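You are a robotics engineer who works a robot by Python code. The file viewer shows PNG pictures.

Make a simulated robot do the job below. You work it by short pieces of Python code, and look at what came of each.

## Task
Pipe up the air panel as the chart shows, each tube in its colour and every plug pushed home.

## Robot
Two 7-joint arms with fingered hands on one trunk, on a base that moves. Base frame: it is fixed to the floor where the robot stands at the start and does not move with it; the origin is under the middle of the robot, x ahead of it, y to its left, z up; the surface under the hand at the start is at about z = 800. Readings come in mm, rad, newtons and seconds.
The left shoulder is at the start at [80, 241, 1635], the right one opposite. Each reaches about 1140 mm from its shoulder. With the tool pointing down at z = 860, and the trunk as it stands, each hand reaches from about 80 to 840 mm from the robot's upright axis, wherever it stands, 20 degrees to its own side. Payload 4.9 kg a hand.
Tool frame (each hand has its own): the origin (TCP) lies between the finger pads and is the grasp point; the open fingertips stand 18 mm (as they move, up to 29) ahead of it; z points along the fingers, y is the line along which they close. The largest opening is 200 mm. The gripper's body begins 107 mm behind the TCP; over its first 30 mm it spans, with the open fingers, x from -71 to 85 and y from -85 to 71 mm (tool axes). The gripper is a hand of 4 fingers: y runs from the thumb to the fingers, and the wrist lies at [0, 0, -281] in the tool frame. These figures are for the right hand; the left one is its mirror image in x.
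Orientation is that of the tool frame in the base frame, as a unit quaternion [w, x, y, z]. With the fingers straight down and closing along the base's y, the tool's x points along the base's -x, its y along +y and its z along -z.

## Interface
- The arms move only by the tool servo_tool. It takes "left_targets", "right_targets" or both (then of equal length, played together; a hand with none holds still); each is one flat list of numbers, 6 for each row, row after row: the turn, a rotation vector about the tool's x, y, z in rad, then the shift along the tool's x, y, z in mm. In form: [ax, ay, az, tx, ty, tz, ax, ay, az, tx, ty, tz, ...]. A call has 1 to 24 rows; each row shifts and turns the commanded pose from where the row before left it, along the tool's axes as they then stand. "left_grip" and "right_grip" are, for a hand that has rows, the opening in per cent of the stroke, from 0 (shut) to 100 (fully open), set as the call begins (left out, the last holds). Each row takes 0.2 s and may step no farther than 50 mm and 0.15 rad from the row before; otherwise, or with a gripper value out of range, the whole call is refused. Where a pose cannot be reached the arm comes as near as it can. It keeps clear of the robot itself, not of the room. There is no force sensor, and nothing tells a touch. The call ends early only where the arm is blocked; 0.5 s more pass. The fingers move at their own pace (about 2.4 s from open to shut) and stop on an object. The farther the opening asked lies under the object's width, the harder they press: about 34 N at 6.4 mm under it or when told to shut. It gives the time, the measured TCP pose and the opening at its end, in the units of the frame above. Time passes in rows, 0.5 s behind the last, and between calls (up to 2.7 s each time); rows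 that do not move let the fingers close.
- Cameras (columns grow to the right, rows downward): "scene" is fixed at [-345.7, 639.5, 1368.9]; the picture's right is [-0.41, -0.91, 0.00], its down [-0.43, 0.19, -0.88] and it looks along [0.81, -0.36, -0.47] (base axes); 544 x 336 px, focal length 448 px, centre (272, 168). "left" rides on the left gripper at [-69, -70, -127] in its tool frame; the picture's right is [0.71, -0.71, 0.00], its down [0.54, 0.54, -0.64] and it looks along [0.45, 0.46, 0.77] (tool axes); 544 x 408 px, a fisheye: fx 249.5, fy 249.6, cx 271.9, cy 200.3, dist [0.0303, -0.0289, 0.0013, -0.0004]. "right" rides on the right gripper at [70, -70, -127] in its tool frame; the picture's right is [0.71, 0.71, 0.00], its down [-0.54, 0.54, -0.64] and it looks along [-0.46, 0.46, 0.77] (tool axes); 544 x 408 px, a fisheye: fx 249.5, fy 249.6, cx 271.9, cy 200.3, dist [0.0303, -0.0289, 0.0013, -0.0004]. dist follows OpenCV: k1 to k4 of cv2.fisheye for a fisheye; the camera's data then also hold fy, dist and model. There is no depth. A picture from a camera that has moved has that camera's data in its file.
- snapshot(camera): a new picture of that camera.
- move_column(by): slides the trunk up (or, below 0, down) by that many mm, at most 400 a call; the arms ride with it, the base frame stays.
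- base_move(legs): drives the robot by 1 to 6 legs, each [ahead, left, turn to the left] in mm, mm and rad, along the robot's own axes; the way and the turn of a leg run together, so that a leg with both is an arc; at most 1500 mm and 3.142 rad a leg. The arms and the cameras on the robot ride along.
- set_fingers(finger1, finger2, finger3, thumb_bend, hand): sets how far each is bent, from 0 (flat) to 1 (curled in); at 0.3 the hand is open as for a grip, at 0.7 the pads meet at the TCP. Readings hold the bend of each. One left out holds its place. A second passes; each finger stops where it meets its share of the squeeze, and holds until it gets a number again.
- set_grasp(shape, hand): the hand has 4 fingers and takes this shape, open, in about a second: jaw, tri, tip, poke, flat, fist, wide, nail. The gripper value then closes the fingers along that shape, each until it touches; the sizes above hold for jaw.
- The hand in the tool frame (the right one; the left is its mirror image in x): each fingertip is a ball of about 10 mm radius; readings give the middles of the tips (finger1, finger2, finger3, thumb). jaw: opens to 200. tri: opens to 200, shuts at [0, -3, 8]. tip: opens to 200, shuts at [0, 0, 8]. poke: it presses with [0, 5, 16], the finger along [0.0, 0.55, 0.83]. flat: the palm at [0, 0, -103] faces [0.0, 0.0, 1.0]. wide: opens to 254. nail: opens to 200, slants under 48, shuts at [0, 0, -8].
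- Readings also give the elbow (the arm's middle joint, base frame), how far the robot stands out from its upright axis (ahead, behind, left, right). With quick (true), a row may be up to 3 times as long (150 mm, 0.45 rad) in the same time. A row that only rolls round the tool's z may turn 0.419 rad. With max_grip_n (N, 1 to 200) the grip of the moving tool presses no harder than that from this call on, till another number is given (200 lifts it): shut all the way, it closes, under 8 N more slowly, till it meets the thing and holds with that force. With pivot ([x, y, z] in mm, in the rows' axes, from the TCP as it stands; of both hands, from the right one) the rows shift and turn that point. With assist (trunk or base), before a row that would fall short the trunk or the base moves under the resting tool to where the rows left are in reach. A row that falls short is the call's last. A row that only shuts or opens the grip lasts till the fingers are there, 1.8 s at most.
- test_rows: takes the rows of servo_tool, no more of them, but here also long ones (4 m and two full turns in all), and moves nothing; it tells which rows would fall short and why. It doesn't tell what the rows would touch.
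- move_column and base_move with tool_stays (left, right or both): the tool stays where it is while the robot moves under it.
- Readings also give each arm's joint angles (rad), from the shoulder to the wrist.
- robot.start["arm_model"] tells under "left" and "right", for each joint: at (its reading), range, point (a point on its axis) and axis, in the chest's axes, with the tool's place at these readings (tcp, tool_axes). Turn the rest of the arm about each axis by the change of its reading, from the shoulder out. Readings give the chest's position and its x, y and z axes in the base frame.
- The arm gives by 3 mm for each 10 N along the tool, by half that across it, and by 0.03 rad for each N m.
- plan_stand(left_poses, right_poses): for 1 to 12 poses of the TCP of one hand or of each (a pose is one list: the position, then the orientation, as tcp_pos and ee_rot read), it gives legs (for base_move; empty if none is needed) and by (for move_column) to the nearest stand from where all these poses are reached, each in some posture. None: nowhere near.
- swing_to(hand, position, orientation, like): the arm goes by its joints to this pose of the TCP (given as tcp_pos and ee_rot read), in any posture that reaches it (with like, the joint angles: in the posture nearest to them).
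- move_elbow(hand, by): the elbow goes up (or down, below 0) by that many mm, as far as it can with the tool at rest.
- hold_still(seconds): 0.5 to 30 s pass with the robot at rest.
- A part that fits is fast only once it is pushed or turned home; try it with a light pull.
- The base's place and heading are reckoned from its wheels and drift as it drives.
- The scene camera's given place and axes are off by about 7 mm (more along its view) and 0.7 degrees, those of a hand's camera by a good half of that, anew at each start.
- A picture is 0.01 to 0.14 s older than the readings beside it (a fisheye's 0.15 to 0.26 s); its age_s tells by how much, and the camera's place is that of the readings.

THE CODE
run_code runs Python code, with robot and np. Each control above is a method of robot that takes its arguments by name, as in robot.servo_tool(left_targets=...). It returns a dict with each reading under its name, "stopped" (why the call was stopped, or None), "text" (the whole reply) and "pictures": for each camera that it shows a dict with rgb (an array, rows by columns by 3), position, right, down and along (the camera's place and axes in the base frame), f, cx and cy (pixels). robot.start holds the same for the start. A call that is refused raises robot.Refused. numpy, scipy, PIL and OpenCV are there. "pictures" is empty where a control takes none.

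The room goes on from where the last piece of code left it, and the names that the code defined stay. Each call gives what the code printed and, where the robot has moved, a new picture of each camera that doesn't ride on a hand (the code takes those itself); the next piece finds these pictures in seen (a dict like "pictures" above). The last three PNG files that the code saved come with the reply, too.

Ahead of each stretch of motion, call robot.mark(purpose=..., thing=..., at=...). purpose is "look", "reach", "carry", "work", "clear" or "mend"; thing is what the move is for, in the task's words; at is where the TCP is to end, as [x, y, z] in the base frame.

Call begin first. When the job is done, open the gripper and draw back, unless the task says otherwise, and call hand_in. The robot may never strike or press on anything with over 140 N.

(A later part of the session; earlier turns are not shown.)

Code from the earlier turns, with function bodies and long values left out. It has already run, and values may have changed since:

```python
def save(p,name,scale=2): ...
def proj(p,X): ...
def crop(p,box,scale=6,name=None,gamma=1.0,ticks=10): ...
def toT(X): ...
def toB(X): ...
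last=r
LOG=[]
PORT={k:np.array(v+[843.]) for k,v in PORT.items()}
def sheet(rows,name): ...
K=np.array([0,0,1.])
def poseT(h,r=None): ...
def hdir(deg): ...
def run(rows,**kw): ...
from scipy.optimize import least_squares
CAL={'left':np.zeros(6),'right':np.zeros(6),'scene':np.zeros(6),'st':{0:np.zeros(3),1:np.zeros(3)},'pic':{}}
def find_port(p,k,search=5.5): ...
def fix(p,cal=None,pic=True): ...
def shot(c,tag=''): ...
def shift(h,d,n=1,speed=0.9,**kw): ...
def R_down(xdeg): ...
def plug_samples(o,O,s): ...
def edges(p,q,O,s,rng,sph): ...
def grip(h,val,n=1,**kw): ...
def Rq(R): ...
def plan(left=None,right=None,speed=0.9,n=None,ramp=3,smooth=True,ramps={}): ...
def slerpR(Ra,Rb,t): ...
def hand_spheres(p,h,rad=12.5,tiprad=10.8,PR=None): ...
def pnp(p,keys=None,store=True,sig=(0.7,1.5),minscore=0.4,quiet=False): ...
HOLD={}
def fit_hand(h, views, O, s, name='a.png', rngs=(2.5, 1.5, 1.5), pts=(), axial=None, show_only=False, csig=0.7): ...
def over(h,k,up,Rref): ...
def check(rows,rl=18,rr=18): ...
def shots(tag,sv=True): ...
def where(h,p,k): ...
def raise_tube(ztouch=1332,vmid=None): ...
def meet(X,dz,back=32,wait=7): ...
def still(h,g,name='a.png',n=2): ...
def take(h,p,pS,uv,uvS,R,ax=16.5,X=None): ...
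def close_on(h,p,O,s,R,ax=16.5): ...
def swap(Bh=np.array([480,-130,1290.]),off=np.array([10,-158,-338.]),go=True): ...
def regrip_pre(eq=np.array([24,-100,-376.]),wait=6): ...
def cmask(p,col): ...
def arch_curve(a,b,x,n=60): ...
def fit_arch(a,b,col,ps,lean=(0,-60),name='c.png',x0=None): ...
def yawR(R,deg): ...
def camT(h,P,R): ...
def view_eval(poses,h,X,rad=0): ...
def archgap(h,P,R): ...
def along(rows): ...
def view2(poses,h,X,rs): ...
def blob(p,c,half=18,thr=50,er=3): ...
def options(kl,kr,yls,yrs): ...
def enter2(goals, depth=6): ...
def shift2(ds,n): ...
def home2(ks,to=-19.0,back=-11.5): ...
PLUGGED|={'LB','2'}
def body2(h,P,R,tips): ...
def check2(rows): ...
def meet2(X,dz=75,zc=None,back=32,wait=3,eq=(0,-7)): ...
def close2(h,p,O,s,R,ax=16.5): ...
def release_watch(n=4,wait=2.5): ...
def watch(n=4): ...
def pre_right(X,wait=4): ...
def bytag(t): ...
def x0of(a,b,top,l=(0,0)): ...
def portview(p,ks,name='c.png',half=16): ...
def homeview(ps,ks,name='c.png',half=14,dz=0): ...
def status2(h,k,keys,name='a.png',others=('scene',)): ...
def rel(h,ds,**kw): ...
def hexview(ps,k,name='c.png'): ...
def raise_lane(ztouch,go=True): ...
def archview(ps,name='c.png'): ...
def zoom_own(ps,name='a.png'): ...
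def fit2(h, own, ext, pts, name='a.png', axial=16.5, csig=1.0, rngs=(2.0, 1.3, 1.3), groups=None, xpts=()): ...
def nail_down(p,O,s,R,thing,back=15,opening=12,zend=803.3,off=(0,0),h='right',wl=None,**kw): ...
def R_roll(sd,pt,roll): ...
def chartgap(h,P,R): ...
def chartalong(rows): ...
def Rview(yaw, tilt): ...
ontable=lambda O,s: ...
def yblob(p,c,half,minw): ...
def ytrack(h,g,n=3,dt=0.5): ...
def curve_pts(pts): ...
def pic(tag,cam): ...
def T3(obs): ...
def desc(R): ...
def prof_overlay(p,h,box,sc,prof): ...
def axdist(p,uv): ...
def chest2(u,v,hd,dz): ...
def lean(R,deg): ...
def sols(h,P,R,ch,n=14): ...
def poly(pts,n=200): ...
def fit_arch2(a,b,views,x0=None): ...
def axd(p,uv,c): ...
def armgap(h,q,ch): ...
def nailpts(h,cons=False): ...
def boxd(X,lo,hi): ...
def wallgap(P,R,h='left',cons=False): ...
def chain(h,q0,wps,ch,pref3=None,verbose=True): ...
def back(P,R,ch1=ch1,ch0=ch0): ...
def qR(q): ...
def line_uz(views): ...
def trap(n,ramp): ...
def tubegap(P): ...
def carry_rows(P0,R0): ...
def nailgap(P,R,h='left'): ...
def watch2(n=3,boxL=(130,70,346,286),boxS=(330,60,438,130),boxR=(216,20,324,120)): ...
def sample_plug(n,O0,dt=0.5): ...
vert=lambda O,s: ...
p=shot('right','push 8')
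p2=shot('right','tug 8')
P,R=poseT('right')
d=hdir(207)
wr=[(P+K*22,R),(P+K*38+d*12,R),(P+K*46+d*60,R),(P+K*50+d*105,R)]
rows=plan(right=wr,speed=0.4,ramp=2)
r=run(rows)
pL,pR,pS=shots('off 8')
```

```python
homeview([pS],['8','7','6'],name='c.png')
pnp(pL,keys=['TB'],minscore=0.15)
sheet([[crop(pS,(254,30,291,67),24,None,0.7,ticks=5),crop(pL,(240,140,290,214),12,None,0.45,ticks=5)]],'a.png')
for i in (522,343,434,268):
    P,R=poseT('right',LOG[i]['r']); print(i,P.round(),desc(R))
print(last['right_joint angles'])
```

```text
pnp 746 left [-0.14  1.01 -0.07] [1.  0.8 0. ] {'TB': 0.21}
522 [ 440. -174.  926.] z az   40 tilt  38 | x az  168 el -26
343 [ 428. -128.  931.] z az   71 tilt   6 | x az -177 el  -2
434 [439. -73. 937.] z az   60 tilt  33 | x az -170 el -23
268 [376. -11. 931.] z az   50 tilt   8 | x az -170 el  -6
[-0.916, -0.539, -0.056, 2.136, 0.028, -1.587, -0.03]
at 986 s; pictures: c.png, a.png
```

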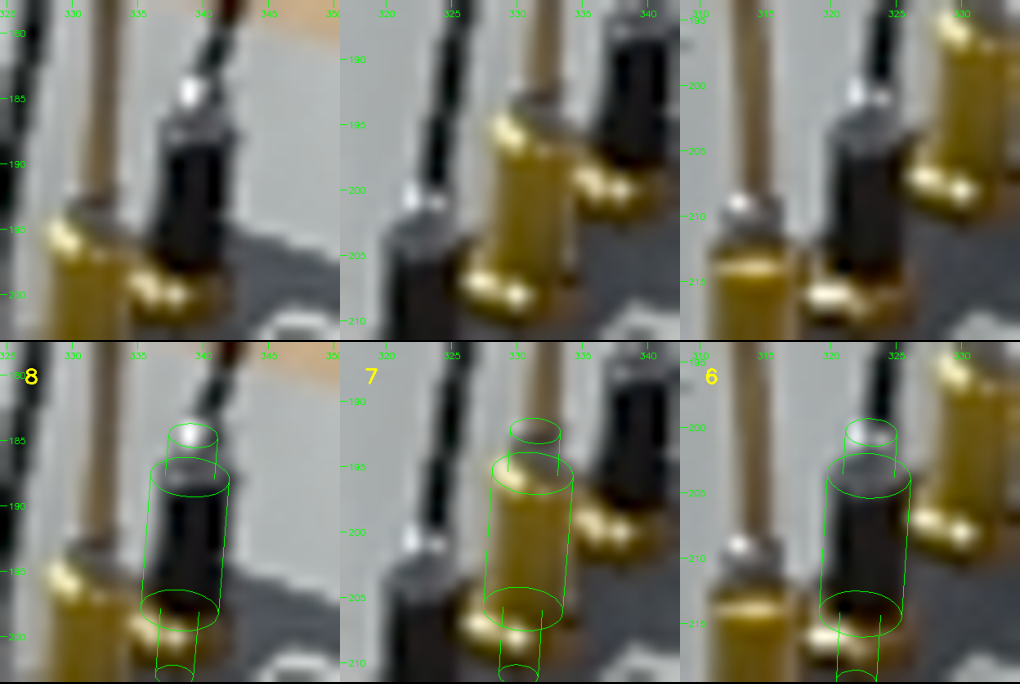

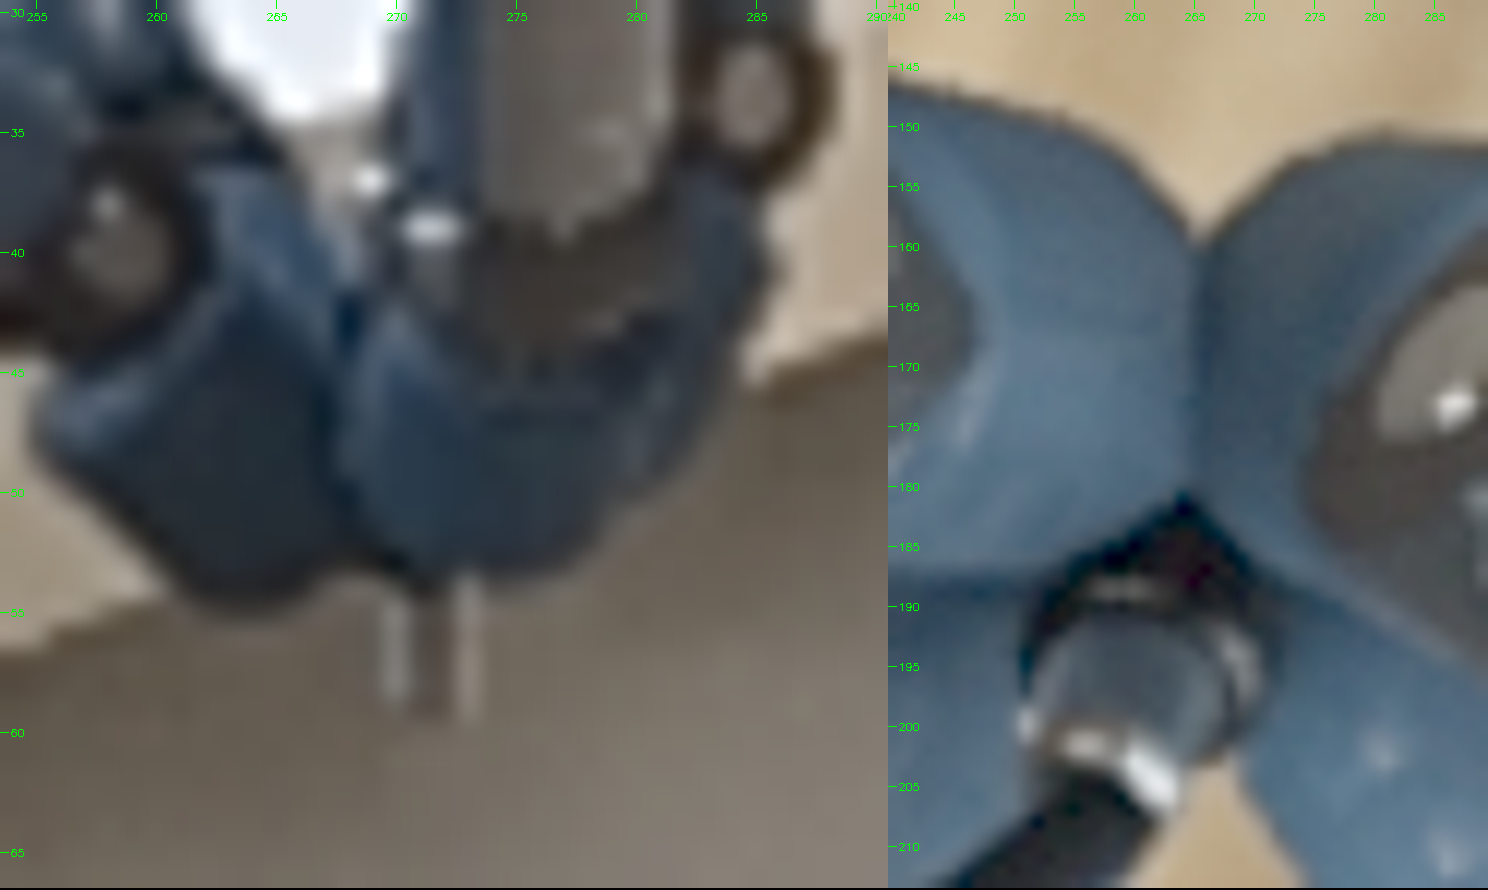

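```python
fit2('left',pL,[(pS,pL)],[(-26,(260.5,195.8),.5),(-34,(257.3,204.3),.5)],name='a.png',axial=14,csig=1.0,groups=[()],xpts=[(0,13,(271.5,59),.35),(0,-34,(272,39),.5)])
PT,RT=over('left','TB',22,yawR(R_down(45),-88)); print(PT,desc(RT))
tipT=PORT['TB']+K*24
best=[]
for u in (380,400,420,440):
  for v in (-230,-200,-170):
    for z in (915,935):
      for yaw in (-60,-52,-45,-38,-30):
        for tilt in (25,32,38):
            Pv=np.array([u,v,z],float); Rv=Rview(yaw,tilt); poses={'left':(PT,RT),'right':(Pv,Rv)}
            L,m,uv,az_=view2(poses,'right',tipT,{'left':14,'right':37}); L2,m2,_,_=view2(poses,'right',PORT['TB']+K*2,{'left':14,'right':37})
            if uv[1]<300 and m>0 and m2>2: best.append((L,m,m2,uv,az_,u,v,z,yaw,tilt,min(archgap('right',Pv,Rv).values())))
best.sort(key=lambda b:b[0]-8*min(b[1],6)); 
for b in best[:25]: print(b)
```

```text
left O [ 4.24  1.18 21.38] s [ 0.191 -0.125  0.974] tilt 13.2 tip [ 6.72 -0.45 34.04] sd tip uvz [1.16 1.64 0.89] max 1.89 axial 14.1 off [-0.1 -0.6 -0.1] n [0] res [[0.0, 0.4], [-0.2, -0.4]]
[567.77653899  13.67784058 902.02407395] z az  170 tilt  13 | x az  -44 el -11
(381, 9, 9, [332, 208], 44, 440, -170, 915, -60, 32, 84)
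(381, 8, 3, [332, 194], 44, 440, -170, 915, -60, 38, 94)
(385, 7, 11, [331, 212], 45, 440, -170, 935, -60, 25, 65)
(386, 9, 5, [331, 196], 44, 440, -170, 935, -60, 32, 78)
(387, 9, 5, [278, 230], 53, 440, -170, 915, -38, 25, 79)
(388, 9, 7, [258, 229], 57, 440, -170, 915, -30, 25, 80)
(390, 6, 9, [258, 212], 57, 440, -170, 915, -30, 32, 85)
(391, 9, 15, [278, 197], 53, 440, -170, 915, -38, 38, 88)
(391, 10, 16, [258, 197], 57, 440, -170, 915, -30, 38, 86)
(394, 7, 8, [258, 217], 57, 440, -170, 935, -30, 25, 77)
(395, 7, 6, [323, 197], 42, 420, -170, 915, -60, 38, 102)
(379, 4, 7, [332, 225], 45, 440, -170, 915, -60, 25, 70)
(395, 8, 14, [278, 200], 53, 440, -170, 935, -38, 32, 89)
(395, 10, 10, [278, 185], 53, 440, -170, 935, -38, 38, 92)
(396, 9, 15, [258, 200], 57, 440, -170, 935, -30, 32, 88)
(396, 10, 12, [258, 185], 57, 440, -170, 935, -30, 38, 90)
(390, 5, 8, [278, 212], 53, 440, -170, 915, -38, 32, 86)
(399, 9, 13, [268, 232], 51, 420, -170, 915, -38, 25, 86)
(400, 6, 8, [322, 199], 42, 420, -170, 935, -60, 32, 86)
(401, 6, 7, [345, 211], 47, 440, -200, 915, -60, 32, 104)
(402, 10, 14, [268, 214], 51, 420, -170, 915, -38, 32, 102)
(394, 5, 6, [278, 217], 53, 440, -170, 935, -38, 25, 75)
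(403, 11, 20, [268, 199], 51, 420, -170, 915, -38, 38, 107)
(406, 10, 7, [285, 186], 48, 420, -170, 935, -45, 38, 104)
(406, 8, 13, [268, 220], 51, 420, -170, 935, -38, 25, 82)
at 986 s; pictures: a.png
```

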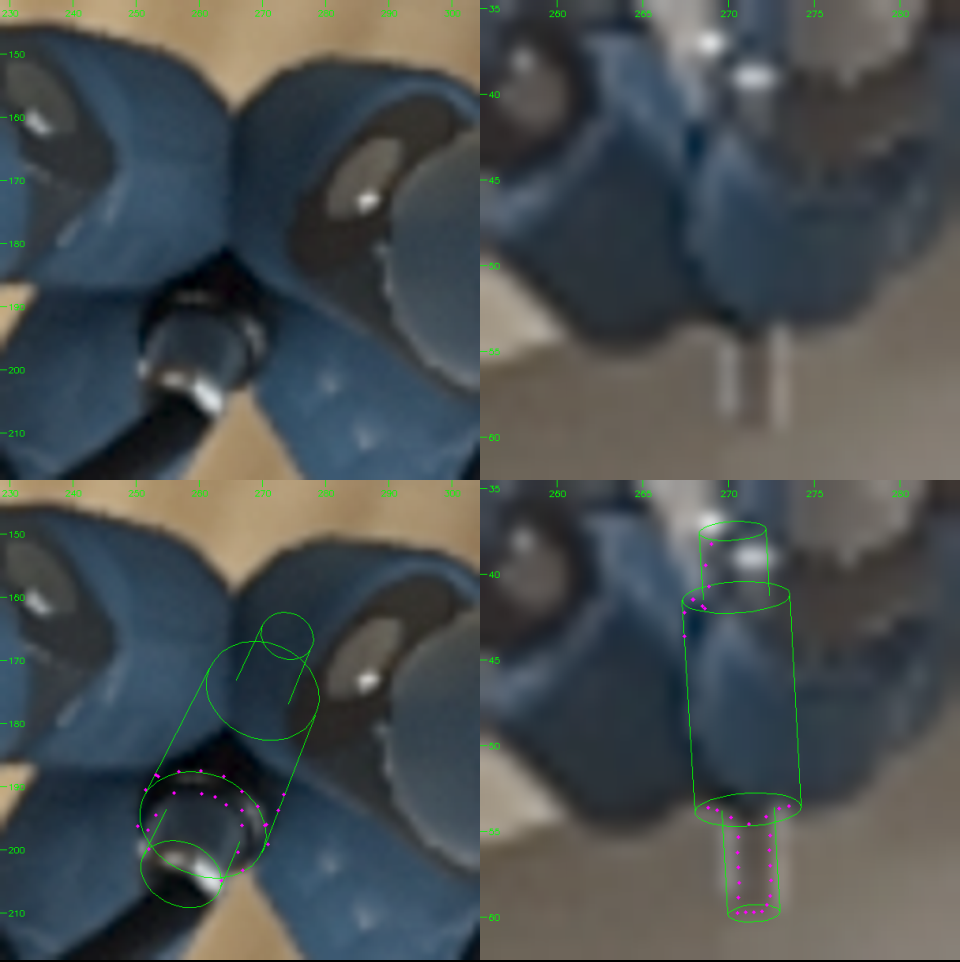

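```python
Pv,Rv=np.array([430,-178,922.]),Rview(-38,36); RR0=poseT('right')[1]; RL0=poseT('left')[1]
PTo=PT+[0.5,1.5,0]
wr=[(np.array([345,-185,925.]),slerpR(RR0,Rv,0.5)),(Pv,Rv)]
wl=[(np.array([574,2,1115.]),slerpR(RL0,RT,0.8)),(np.array([572,14,1000.]),RT),(PTo,RT)]
rows=plan(left=wl,right=wr,speed=0.6); check(rows,14,37); along(rows)
t_=robot.test_rows(**{h+'_targets':[float(x) for x in v.ravel()] for h,v in rows.items()})['text']; print(len(rows['left']),t_[:200])
if 'every row is in reach' in t_:
    robot.mark(purpose="carry",thing="black plug to TOOL SLIDE B",at=toB(PT).round().tolist())
    r=run(rows); print(r['stopped'])
    for h in('left','right'): print(poseT(h)[0].round(1),desc(poseT(h)[1]),last[h+'_joint angles'],last[h+'_fingertips'])
    pL,pR,pS=shots('over TB')
```

```text
dist [369, 366, 360, 339, 311, 283, 257, 240] gap [190, 209, 221, 220, 204, 190, 169, 151]
left arch gap [115, 102, 82, 55, 33, 27, 13, 8]
right arch gap [62, 80, 101, 115, 118, 117, 115, 103]
16 every row is in reach
left fingertips at the last pose, as now bent (base frame): [[457.0, 322.0, 897.0], [468.0, 304.0, 896.0], [484.0, 316.0, 891.0], [472.0, 331.0, 894.0]]
right fingertips at the l
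None
[569.7  17.8 901.8] z az  169 tilt  13 | x az  -44 el -11 [0.951, 0.848, -2.122, 1.73, 0.941, -1.384, -1.042] [[-13.7, -0.2, 7.5], [1.6, 15.7, 9.1], [13.7, 0.1, 7.2], [-0.1, -11.1, 6.9]]
[ 429.7 -178.3  922.3] z az   52 tilt  36 | x az -179 el -25 [-1.426, -0.846, 0.414, 2.054, 0.391, -0.637, -0.904] [[36.4, 0.5, 8.1], [-0.3, 36.5, 7.7], [-36.3, 0.3, 8.7], [0.2, -35.8, 7.6]]
at 990 s; pictures: scene, left.png, right.png, scene.png
```

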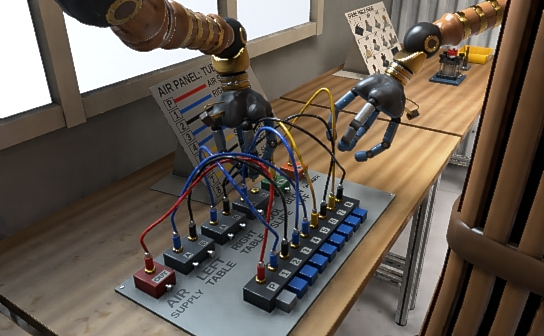

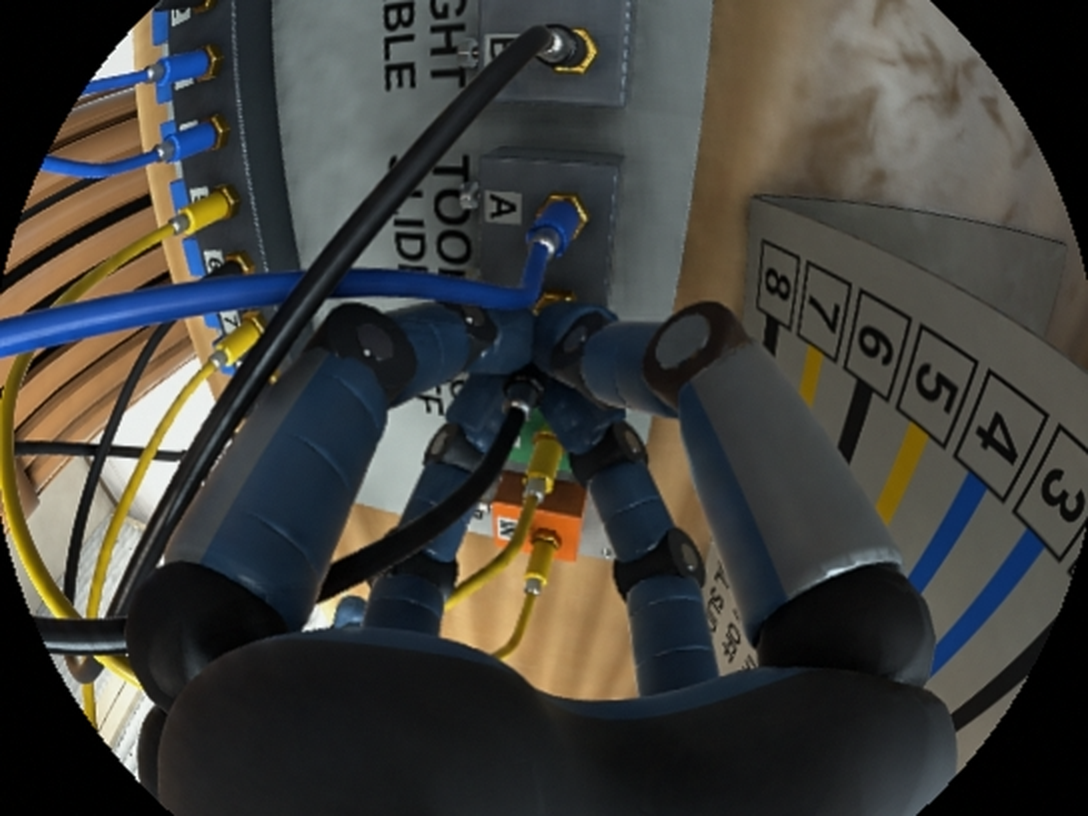

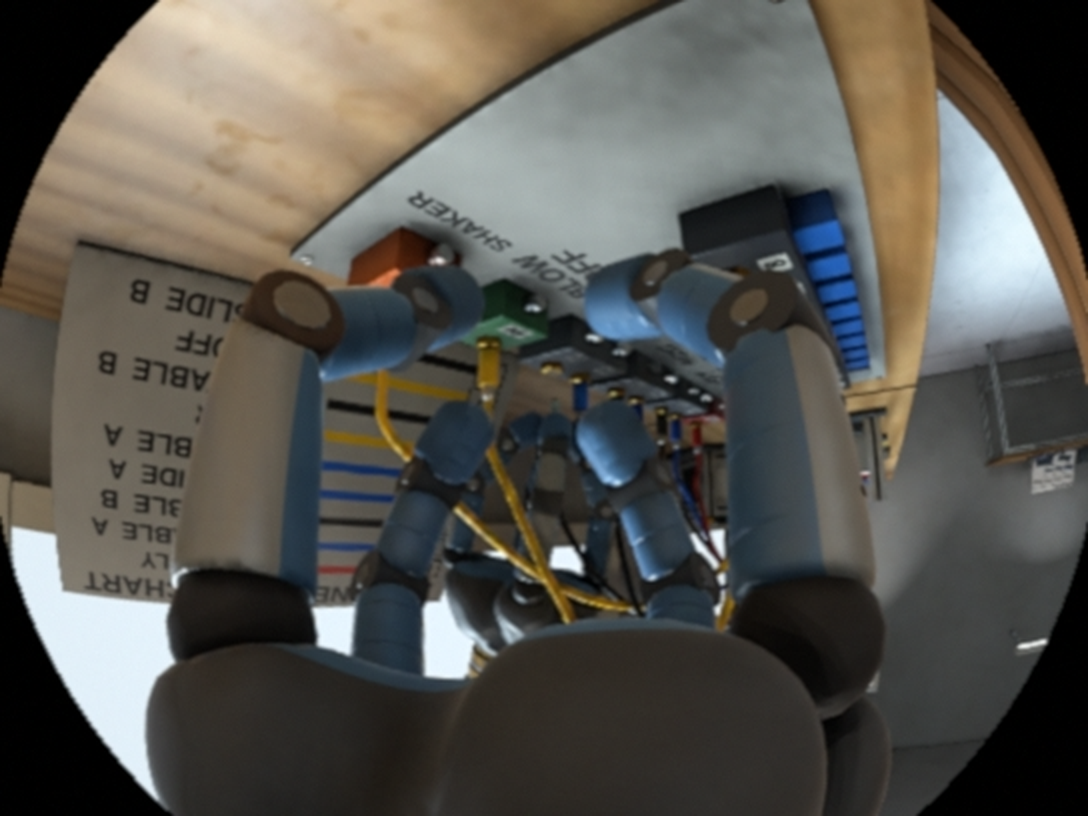

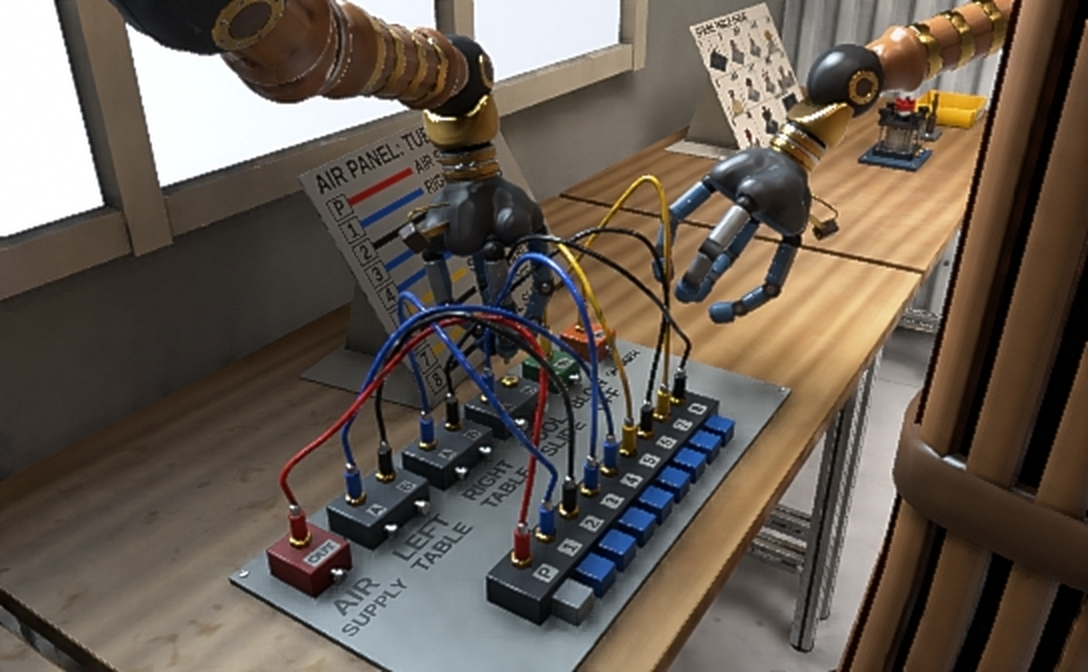

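```python
def pnp2(p,plugs,ports=(),sig=(1.2,1.5),rngs=(3,2,1.3,1.3)):
    i=p['id']; CAL['pic'][i]=np.zeros(6); d=np.zeros(6); wG=np.array((1,0.5,0.8,0.5,0.5))
    for rng_ in rngs:
        q=fix(p); S_=np.vstack([hand_spheres(p,h) for h in('left','right')])
        E=[edges(p,q,toB(PORT[k]),-K,rng_,S_) for k in plugs]; ob={}
        for k in ports:
            uv,sc_,_,_=find_port(p,k,4.5)
            if sc_>0.15: ob[k]=uv
        def res(d):
            CAL['pic'][i]=d; q=fix(p); out=[]
            for k,(ok,t,nn,G) in zip(plugs,E):
                X,_,_=plug_samples(q['position'],toB(PORT[k]),-K); out.append((((proj(q,X)-t)*nn).sum(1)*wG[G]/1.0)[ok])
            for k,uv in ob.items(): out.append((proj(q,toB(PORT[k]))-uv)/0.3)
            return np.concatenate(out+[d[:3]/sig[0],d[3:]/sig[1]])
        d=least_squares(res,d,loss='soft_l1',f_scale=1.0).x; res(d)
    print('pnp2',i,p['cam'],toT(d[:3]).round(2),d[3:].round(1),[int(e[0].sum()) for e in E],list(ob))
pnp2(pL,['TA','RB','BO','SH','3','4','5']); pnp2(pR,['BO','TA'],ports=['TB'])
homeview([pL],['TA','BO','SH','4'],name='b.png'); 
portview(pR,['TB'],'c.png',half=20)
sheet([[crop(pL,(240,140,290,214),12,None,0.45,ticks=5),crop(pR,(255,180,292,217),24,None,0.55,ticks=5),crop(pS,(242,162,266,199),24,None,0.6,ticks=5)]],'a.png')
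where('left',pL,'TB')
```

```text
pnp2 749 left [-0.02 -0.04  0.89] [ 0.2 -0.   2.1] [29, 28, 26, 35, 35, 33, 35] []
pnp2 750 right [-0.48 -0.06 -1.22] [-0.4  0.   0.2] [34, 33] []
TB [275.44 185.94]
left TB tip-port [ 1.01  2.96 22.2 ] lean deg (u,v) [-0.1  0.3]
at 990 s; pictures: b.png, c.png
```

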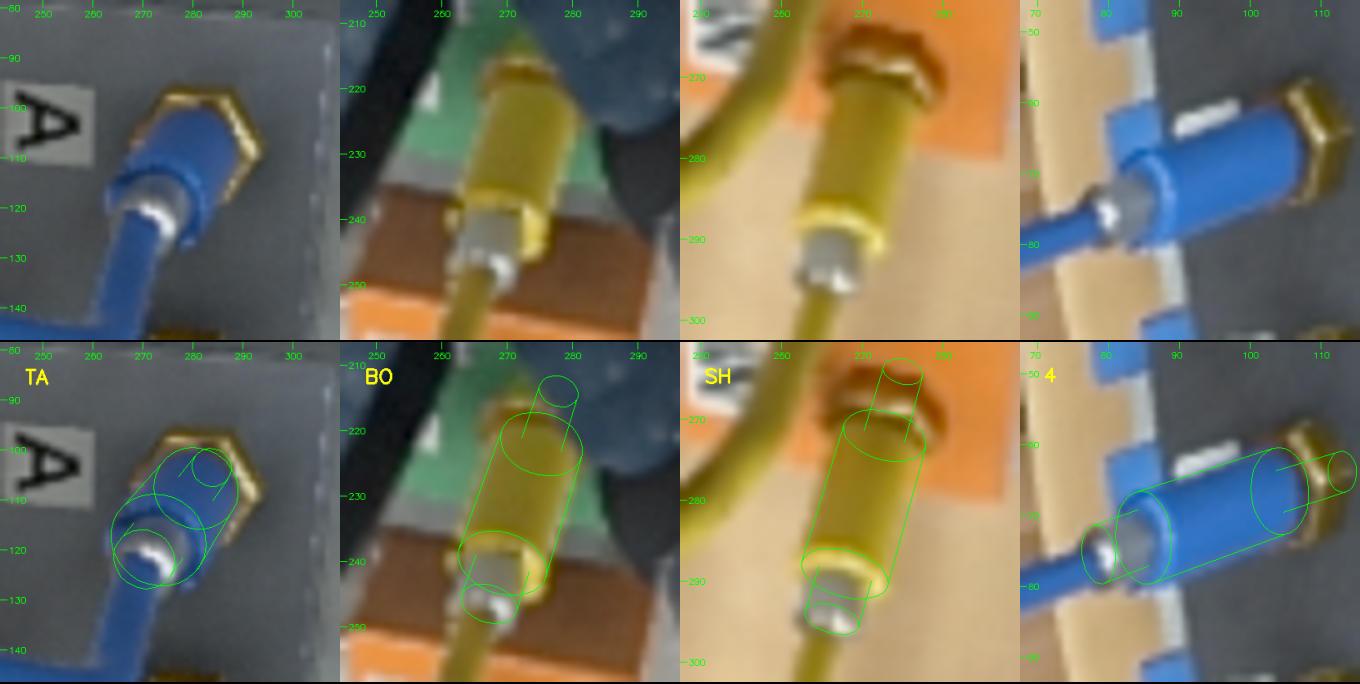

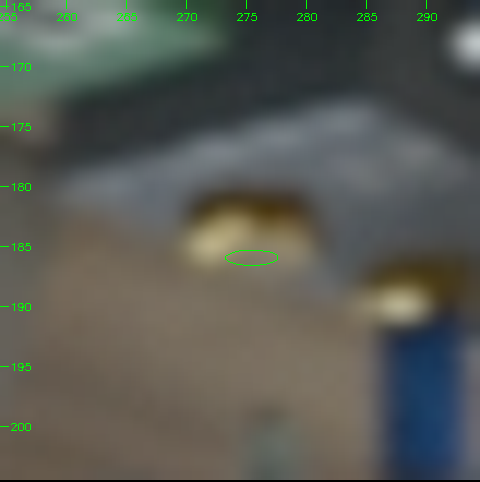

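```python
sheet([[crop(pL,(240,140,290,214),12,None,0.45,ticks=5),crop(pR,(255,180,292,217),24,None,0.55,ticks=5),crop(pS,(242,162,266,199),24,None,0.6,ticks=5)]],'z1.png')
fit_hand('left',[(pL,pL),(pR,pL),(pS,pL)],*HOLD['left'],name='z2.png',show_only=True,rngs=(1.3,))
import time; time.sleep(0.3)
```

```text
at 990 s; pictures: z2.png
```

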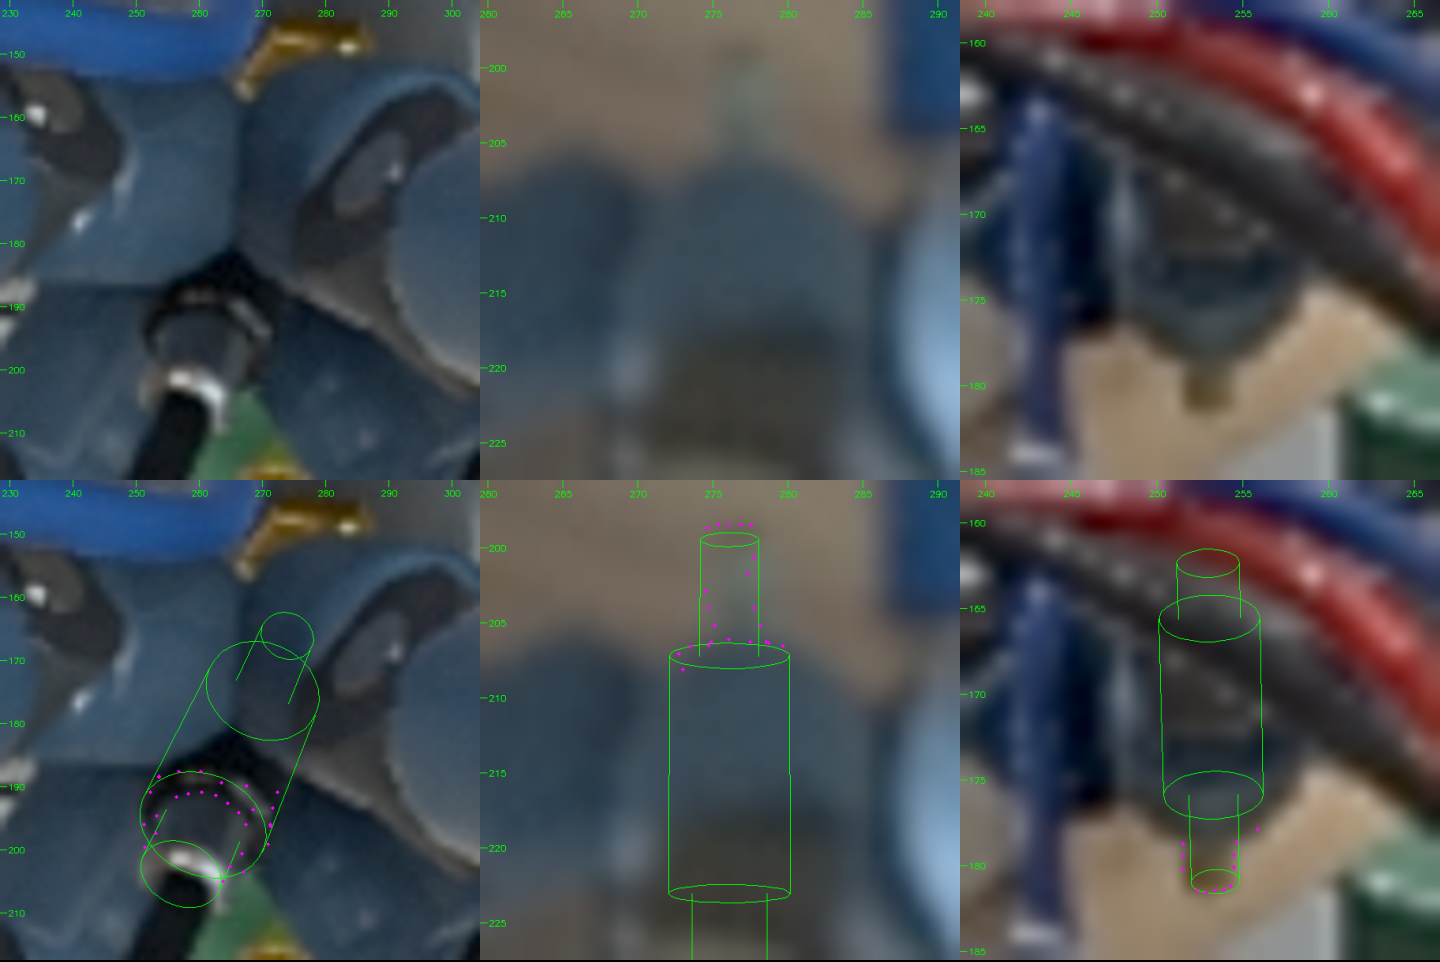

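```python
fit2('left',pL,[(pR,pL),(pS,pL)],[(-26,(261.2,195.5),.4),(-34,(257.3,204.0),.4)],name='b.png',axial=14,csig=1.2,groups=[(),()],xpts=[(0,13,(276.9,199.2),.25),(0,4,(276.8,204.6),.4),(1,13,(253.0,181.0),.25)])
where('left',pL,'TB')
r=enter2({'left':(pL,'TB')},depth=7)
p=shot('left','push TB'); pR=shot('right','push TB'); pS=shot('scene','push TB'); where('left',p,'TB'); pnp2(p,['TA','RB','BO','SH','3','4','5']); pnp2(pR,['BO','TA']); where('left',p,'TB'); print(last['left_fingertips'])
fit_hand('left',[(p,p),(pR,p),(pS,p)],*HOLD['left'],name='a.png',show_only=True,rngs=(1.3,))
```

```text
left O [ 3.43  0.36 21.83] s [ 0.158 -0.148  0.976] tilt 12.5 tip [ 5.48 -1.56 34.52] sd tip uvz [0.41 0.53 0.38] max 0.57 axial 14.6 off [-1.1 -0.2  0.1] n [0, 0] res [[-0.4, 0.2], [0.2, -0.2]]
left TB tip-port [ 0.78  4.64 21.84] lean deg (u,v) [-0.6  2.5]
left TB tip-port [ 0.78 -1.52 -5.67] lean deg (u,v) [ 0.2 -0.1]
pnp2 752 left [-0.35  1.09  1.66] [0.2 0.2 3.5] [29, 26, 34, 34, 34, 33, 34] []
pnp2 753 right [-0.64  0.04 -1.18] [-0.4  0.1  0.3] [35, 22] []
left TB tip-port [ 0.45 -0.43 -4.02] lean deg (u,v) [ 0.2 -0. ]
[[-13.7, -0.2, 7.5], [1.6, 15.7, 9.1], [13.7, 0.1, 7.2], [-0.1, -11.1, 6.9]]
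at 992 s; pictures: scene, b.png, a.png
```

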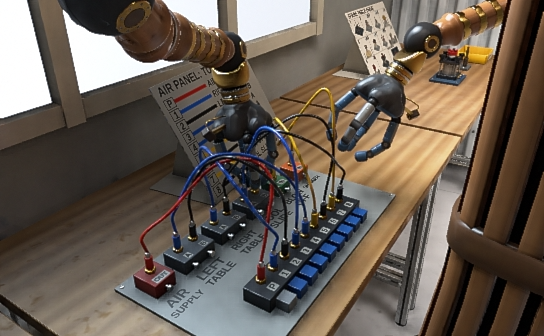

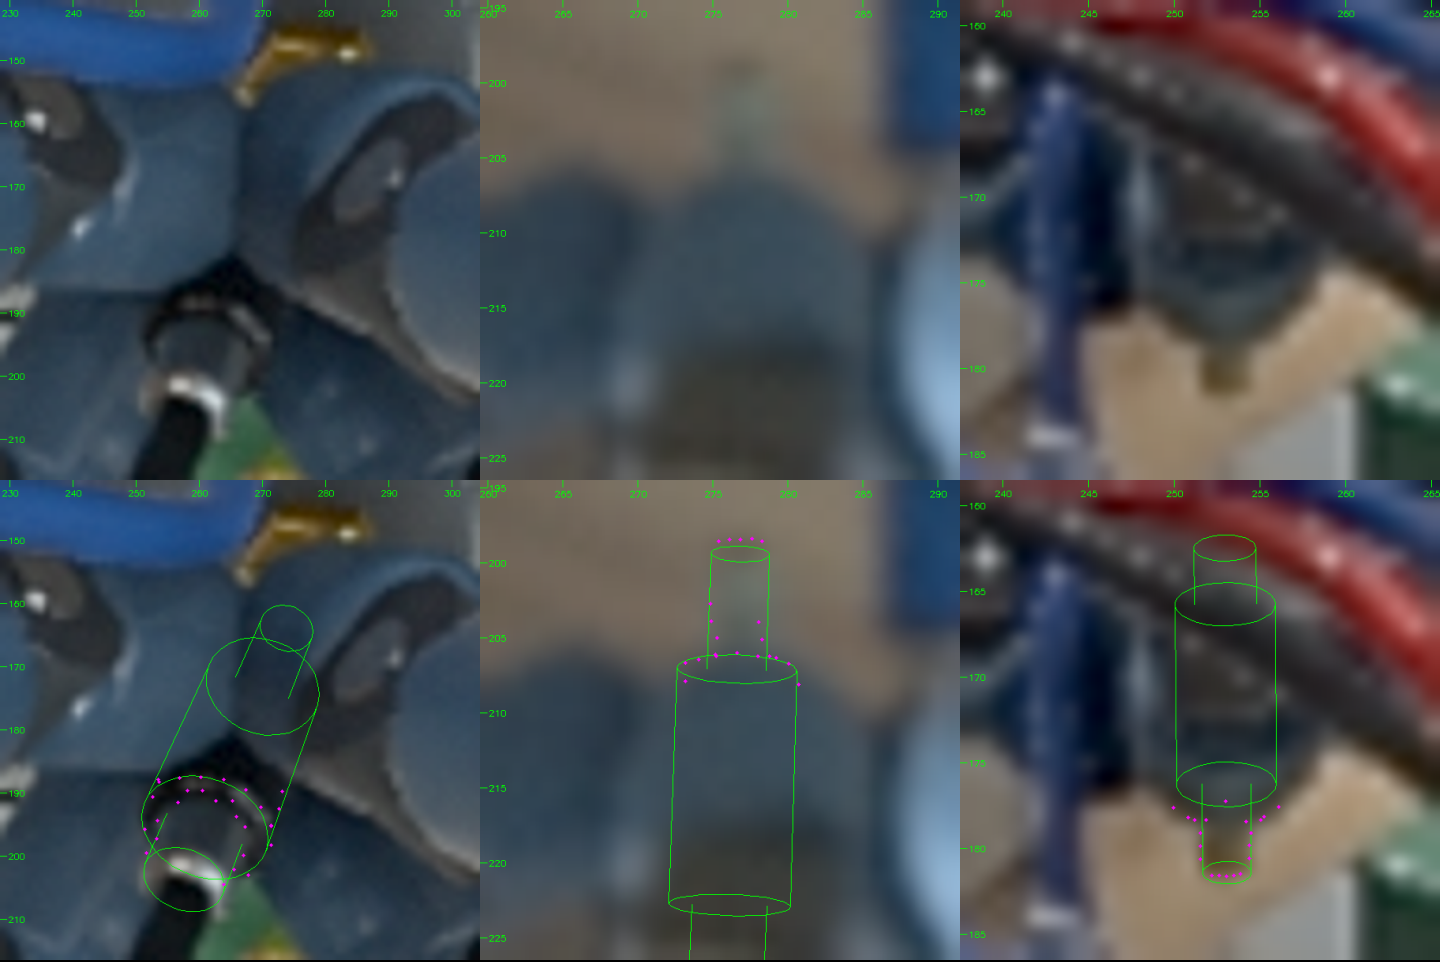

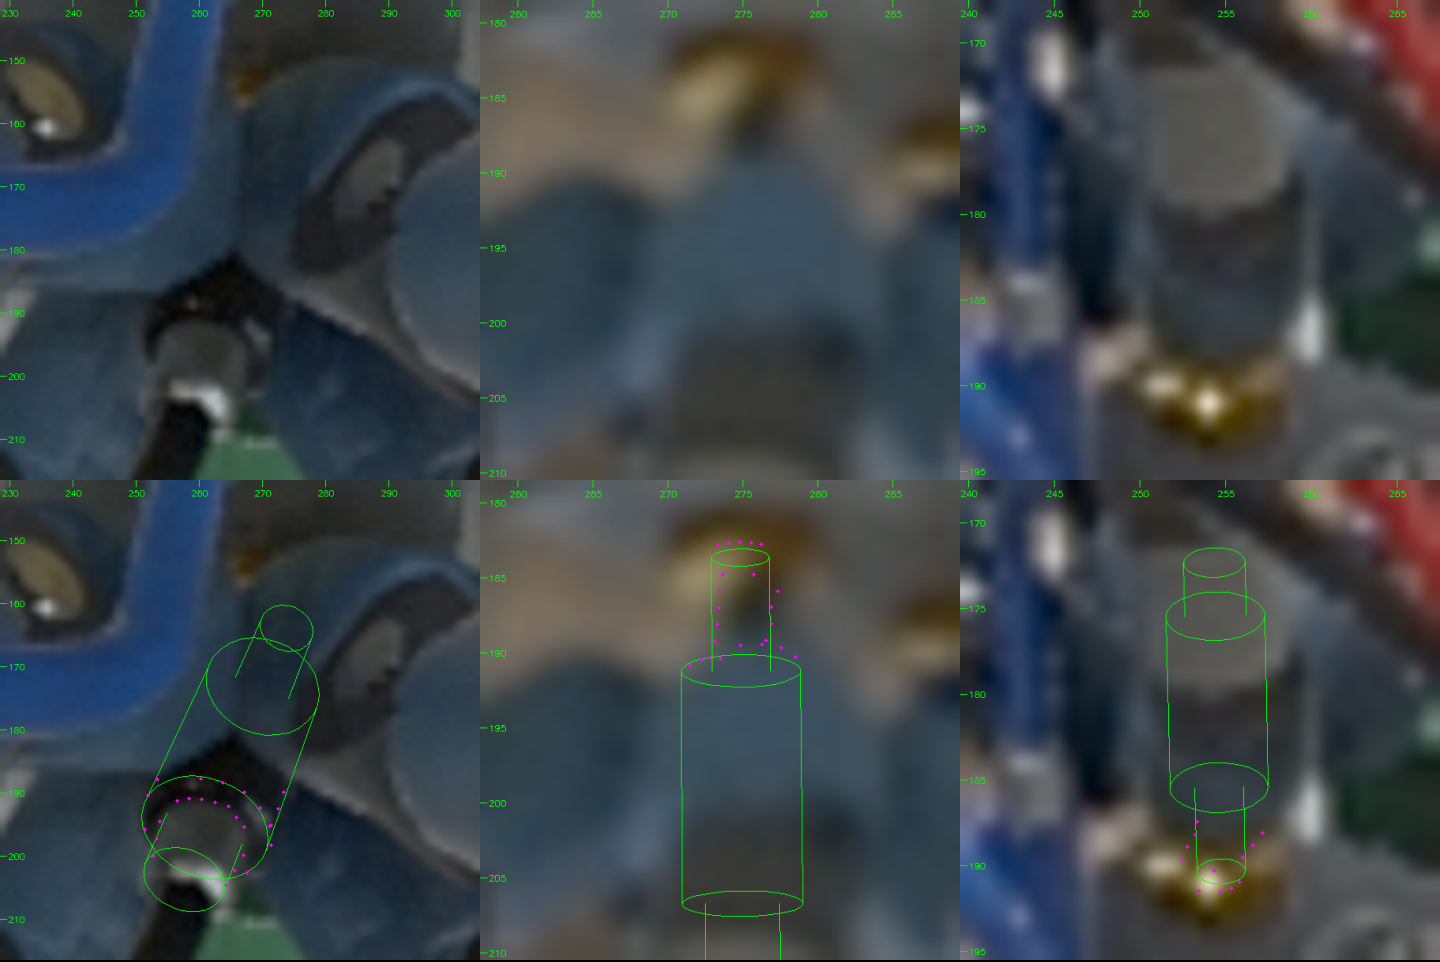

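```python
def st_TB():
    p=shot('left','push TB'); pR=shot('right','push TB'); pS=shot('scene','push TB'); where('left',p,'TB'); pnp2(p,['TA','RB','BO','SH','3','4','5']); pnp2(pR,['BO','TA']); where('left',p,'TB'); print(last['left_fingertips'])
    fit_hand('left',[(p,p),(pR,p),(pS,p)],*HOLD['left'],name='a.png',show_only=True,rngs=(1.3,)); return p,pR,pS
robot.mark(purpose="work",thing="push black plug home in TOOL SLIDE B",at=toB(poseT('left')[0]-14*K).round().tolist())
r=shift('left',[0,0,-14],n=3,max_grip_n=32,left_grip=0)
p,pR,pS=st_TB()
```

```text
left TB tip-port [  0.72  -1.74 -16.  ] lean deg (u,v) [ 0.3 -0.1]
pnp2 755 left [0.11 1.6  1.54] [0.6 0.8 2.7] [29, 25, 31, 35, 33, 34, 35] []
pnp2 756 right [ 0.01 -0.09 -1.19] [-0.3  0.  -0.1] [33, 19] []
left TB tip-port [  0.83  -0.12 -14.47] lean deg (u,v) [ 0.2 -0.1]
[[-11.4, -1.0, 6.6], [0.7, 15.7, 8.2], [13.1, 0.9, 6.8], [0.6, -9.4, 6.4]]
at 993 s; pictures: scene, a.png
```

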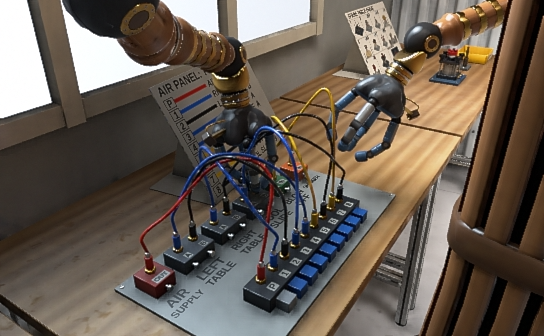

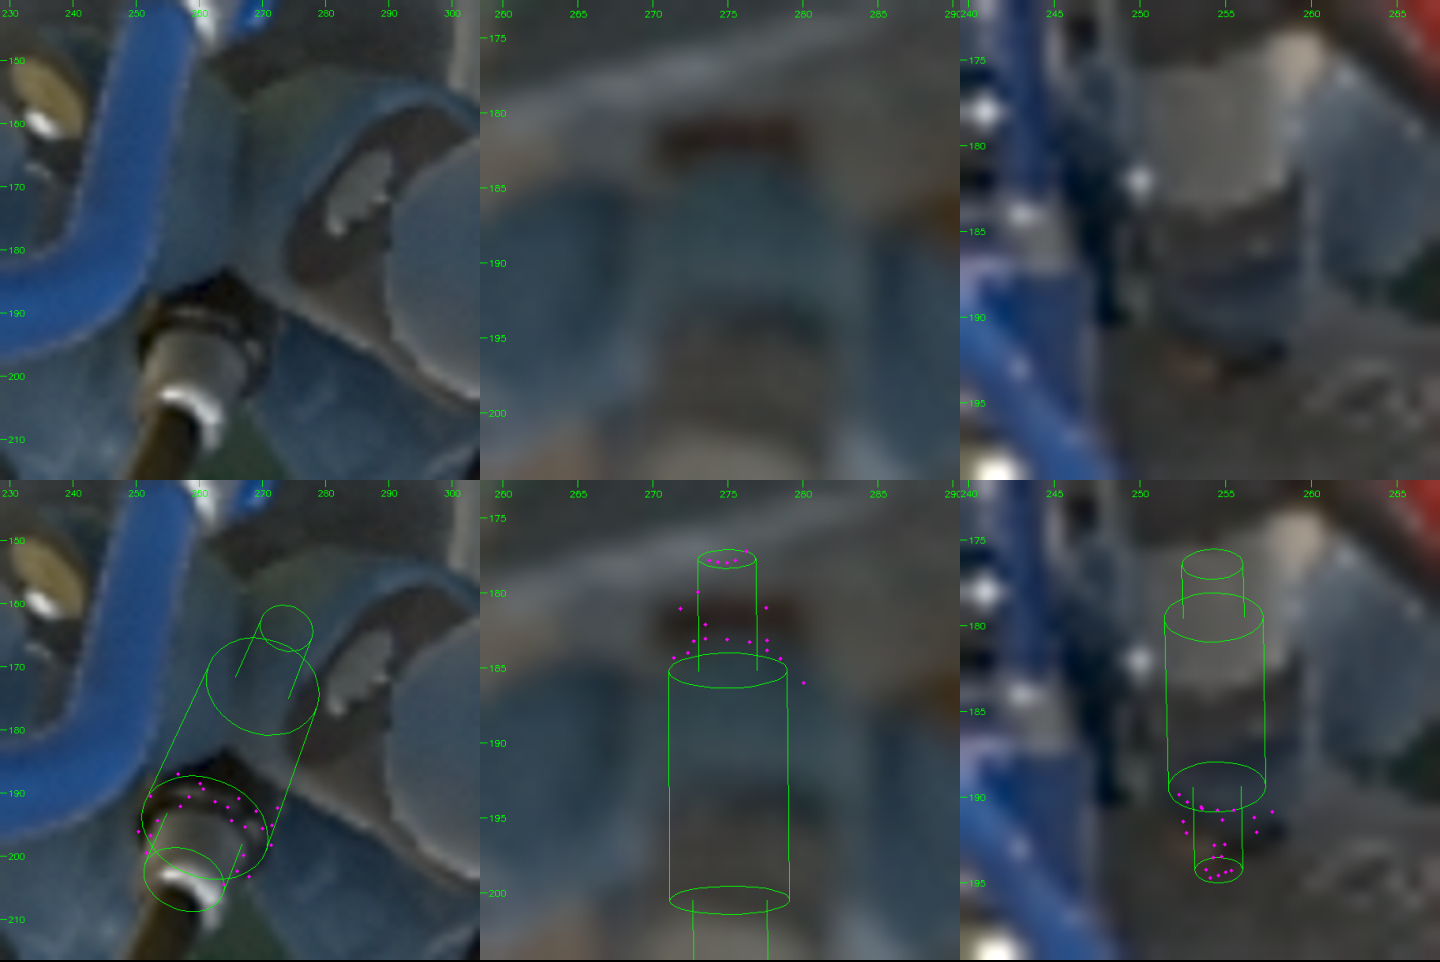

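```python
robot.mark(purpose="work",thing="light pull on black plug in TOOL SLIDE B",at=toB(poseT('left')[0]+8*K).round().tolist())
r=shift('left',[0,0,10.5],n=2)
p2,pR,pS=st_TB(); homeview([p,p2],['TB'],name='c.png'); save(p2,'left.png')
```

```text
left TB tip-port [  0.27  -1.18 -14.11] lean deg (u,v) [0.3 0. ]
pnp2 758 left [0.16 1.27 0.43] [0.4 0.4 3.7] [29, 25, 33, 37, 35, 35, 35] []
pnp2 759 right [ 0.11 -0.19 -0.18] [ 0.1  0.1 -0.1] [31, 22] []
left TB tip-port [  0.45   0.1  -13.68] lean deg (u,v) [0.3 0.1]
[[-11.6, -0.6, 7.2], [0.7, 15.7, 8.2], [13.9, 0.3, 6.6], [0.6, -9.4, 6.4]]
at 993 s; pictures: scene, a.png, c.png, left.png
```

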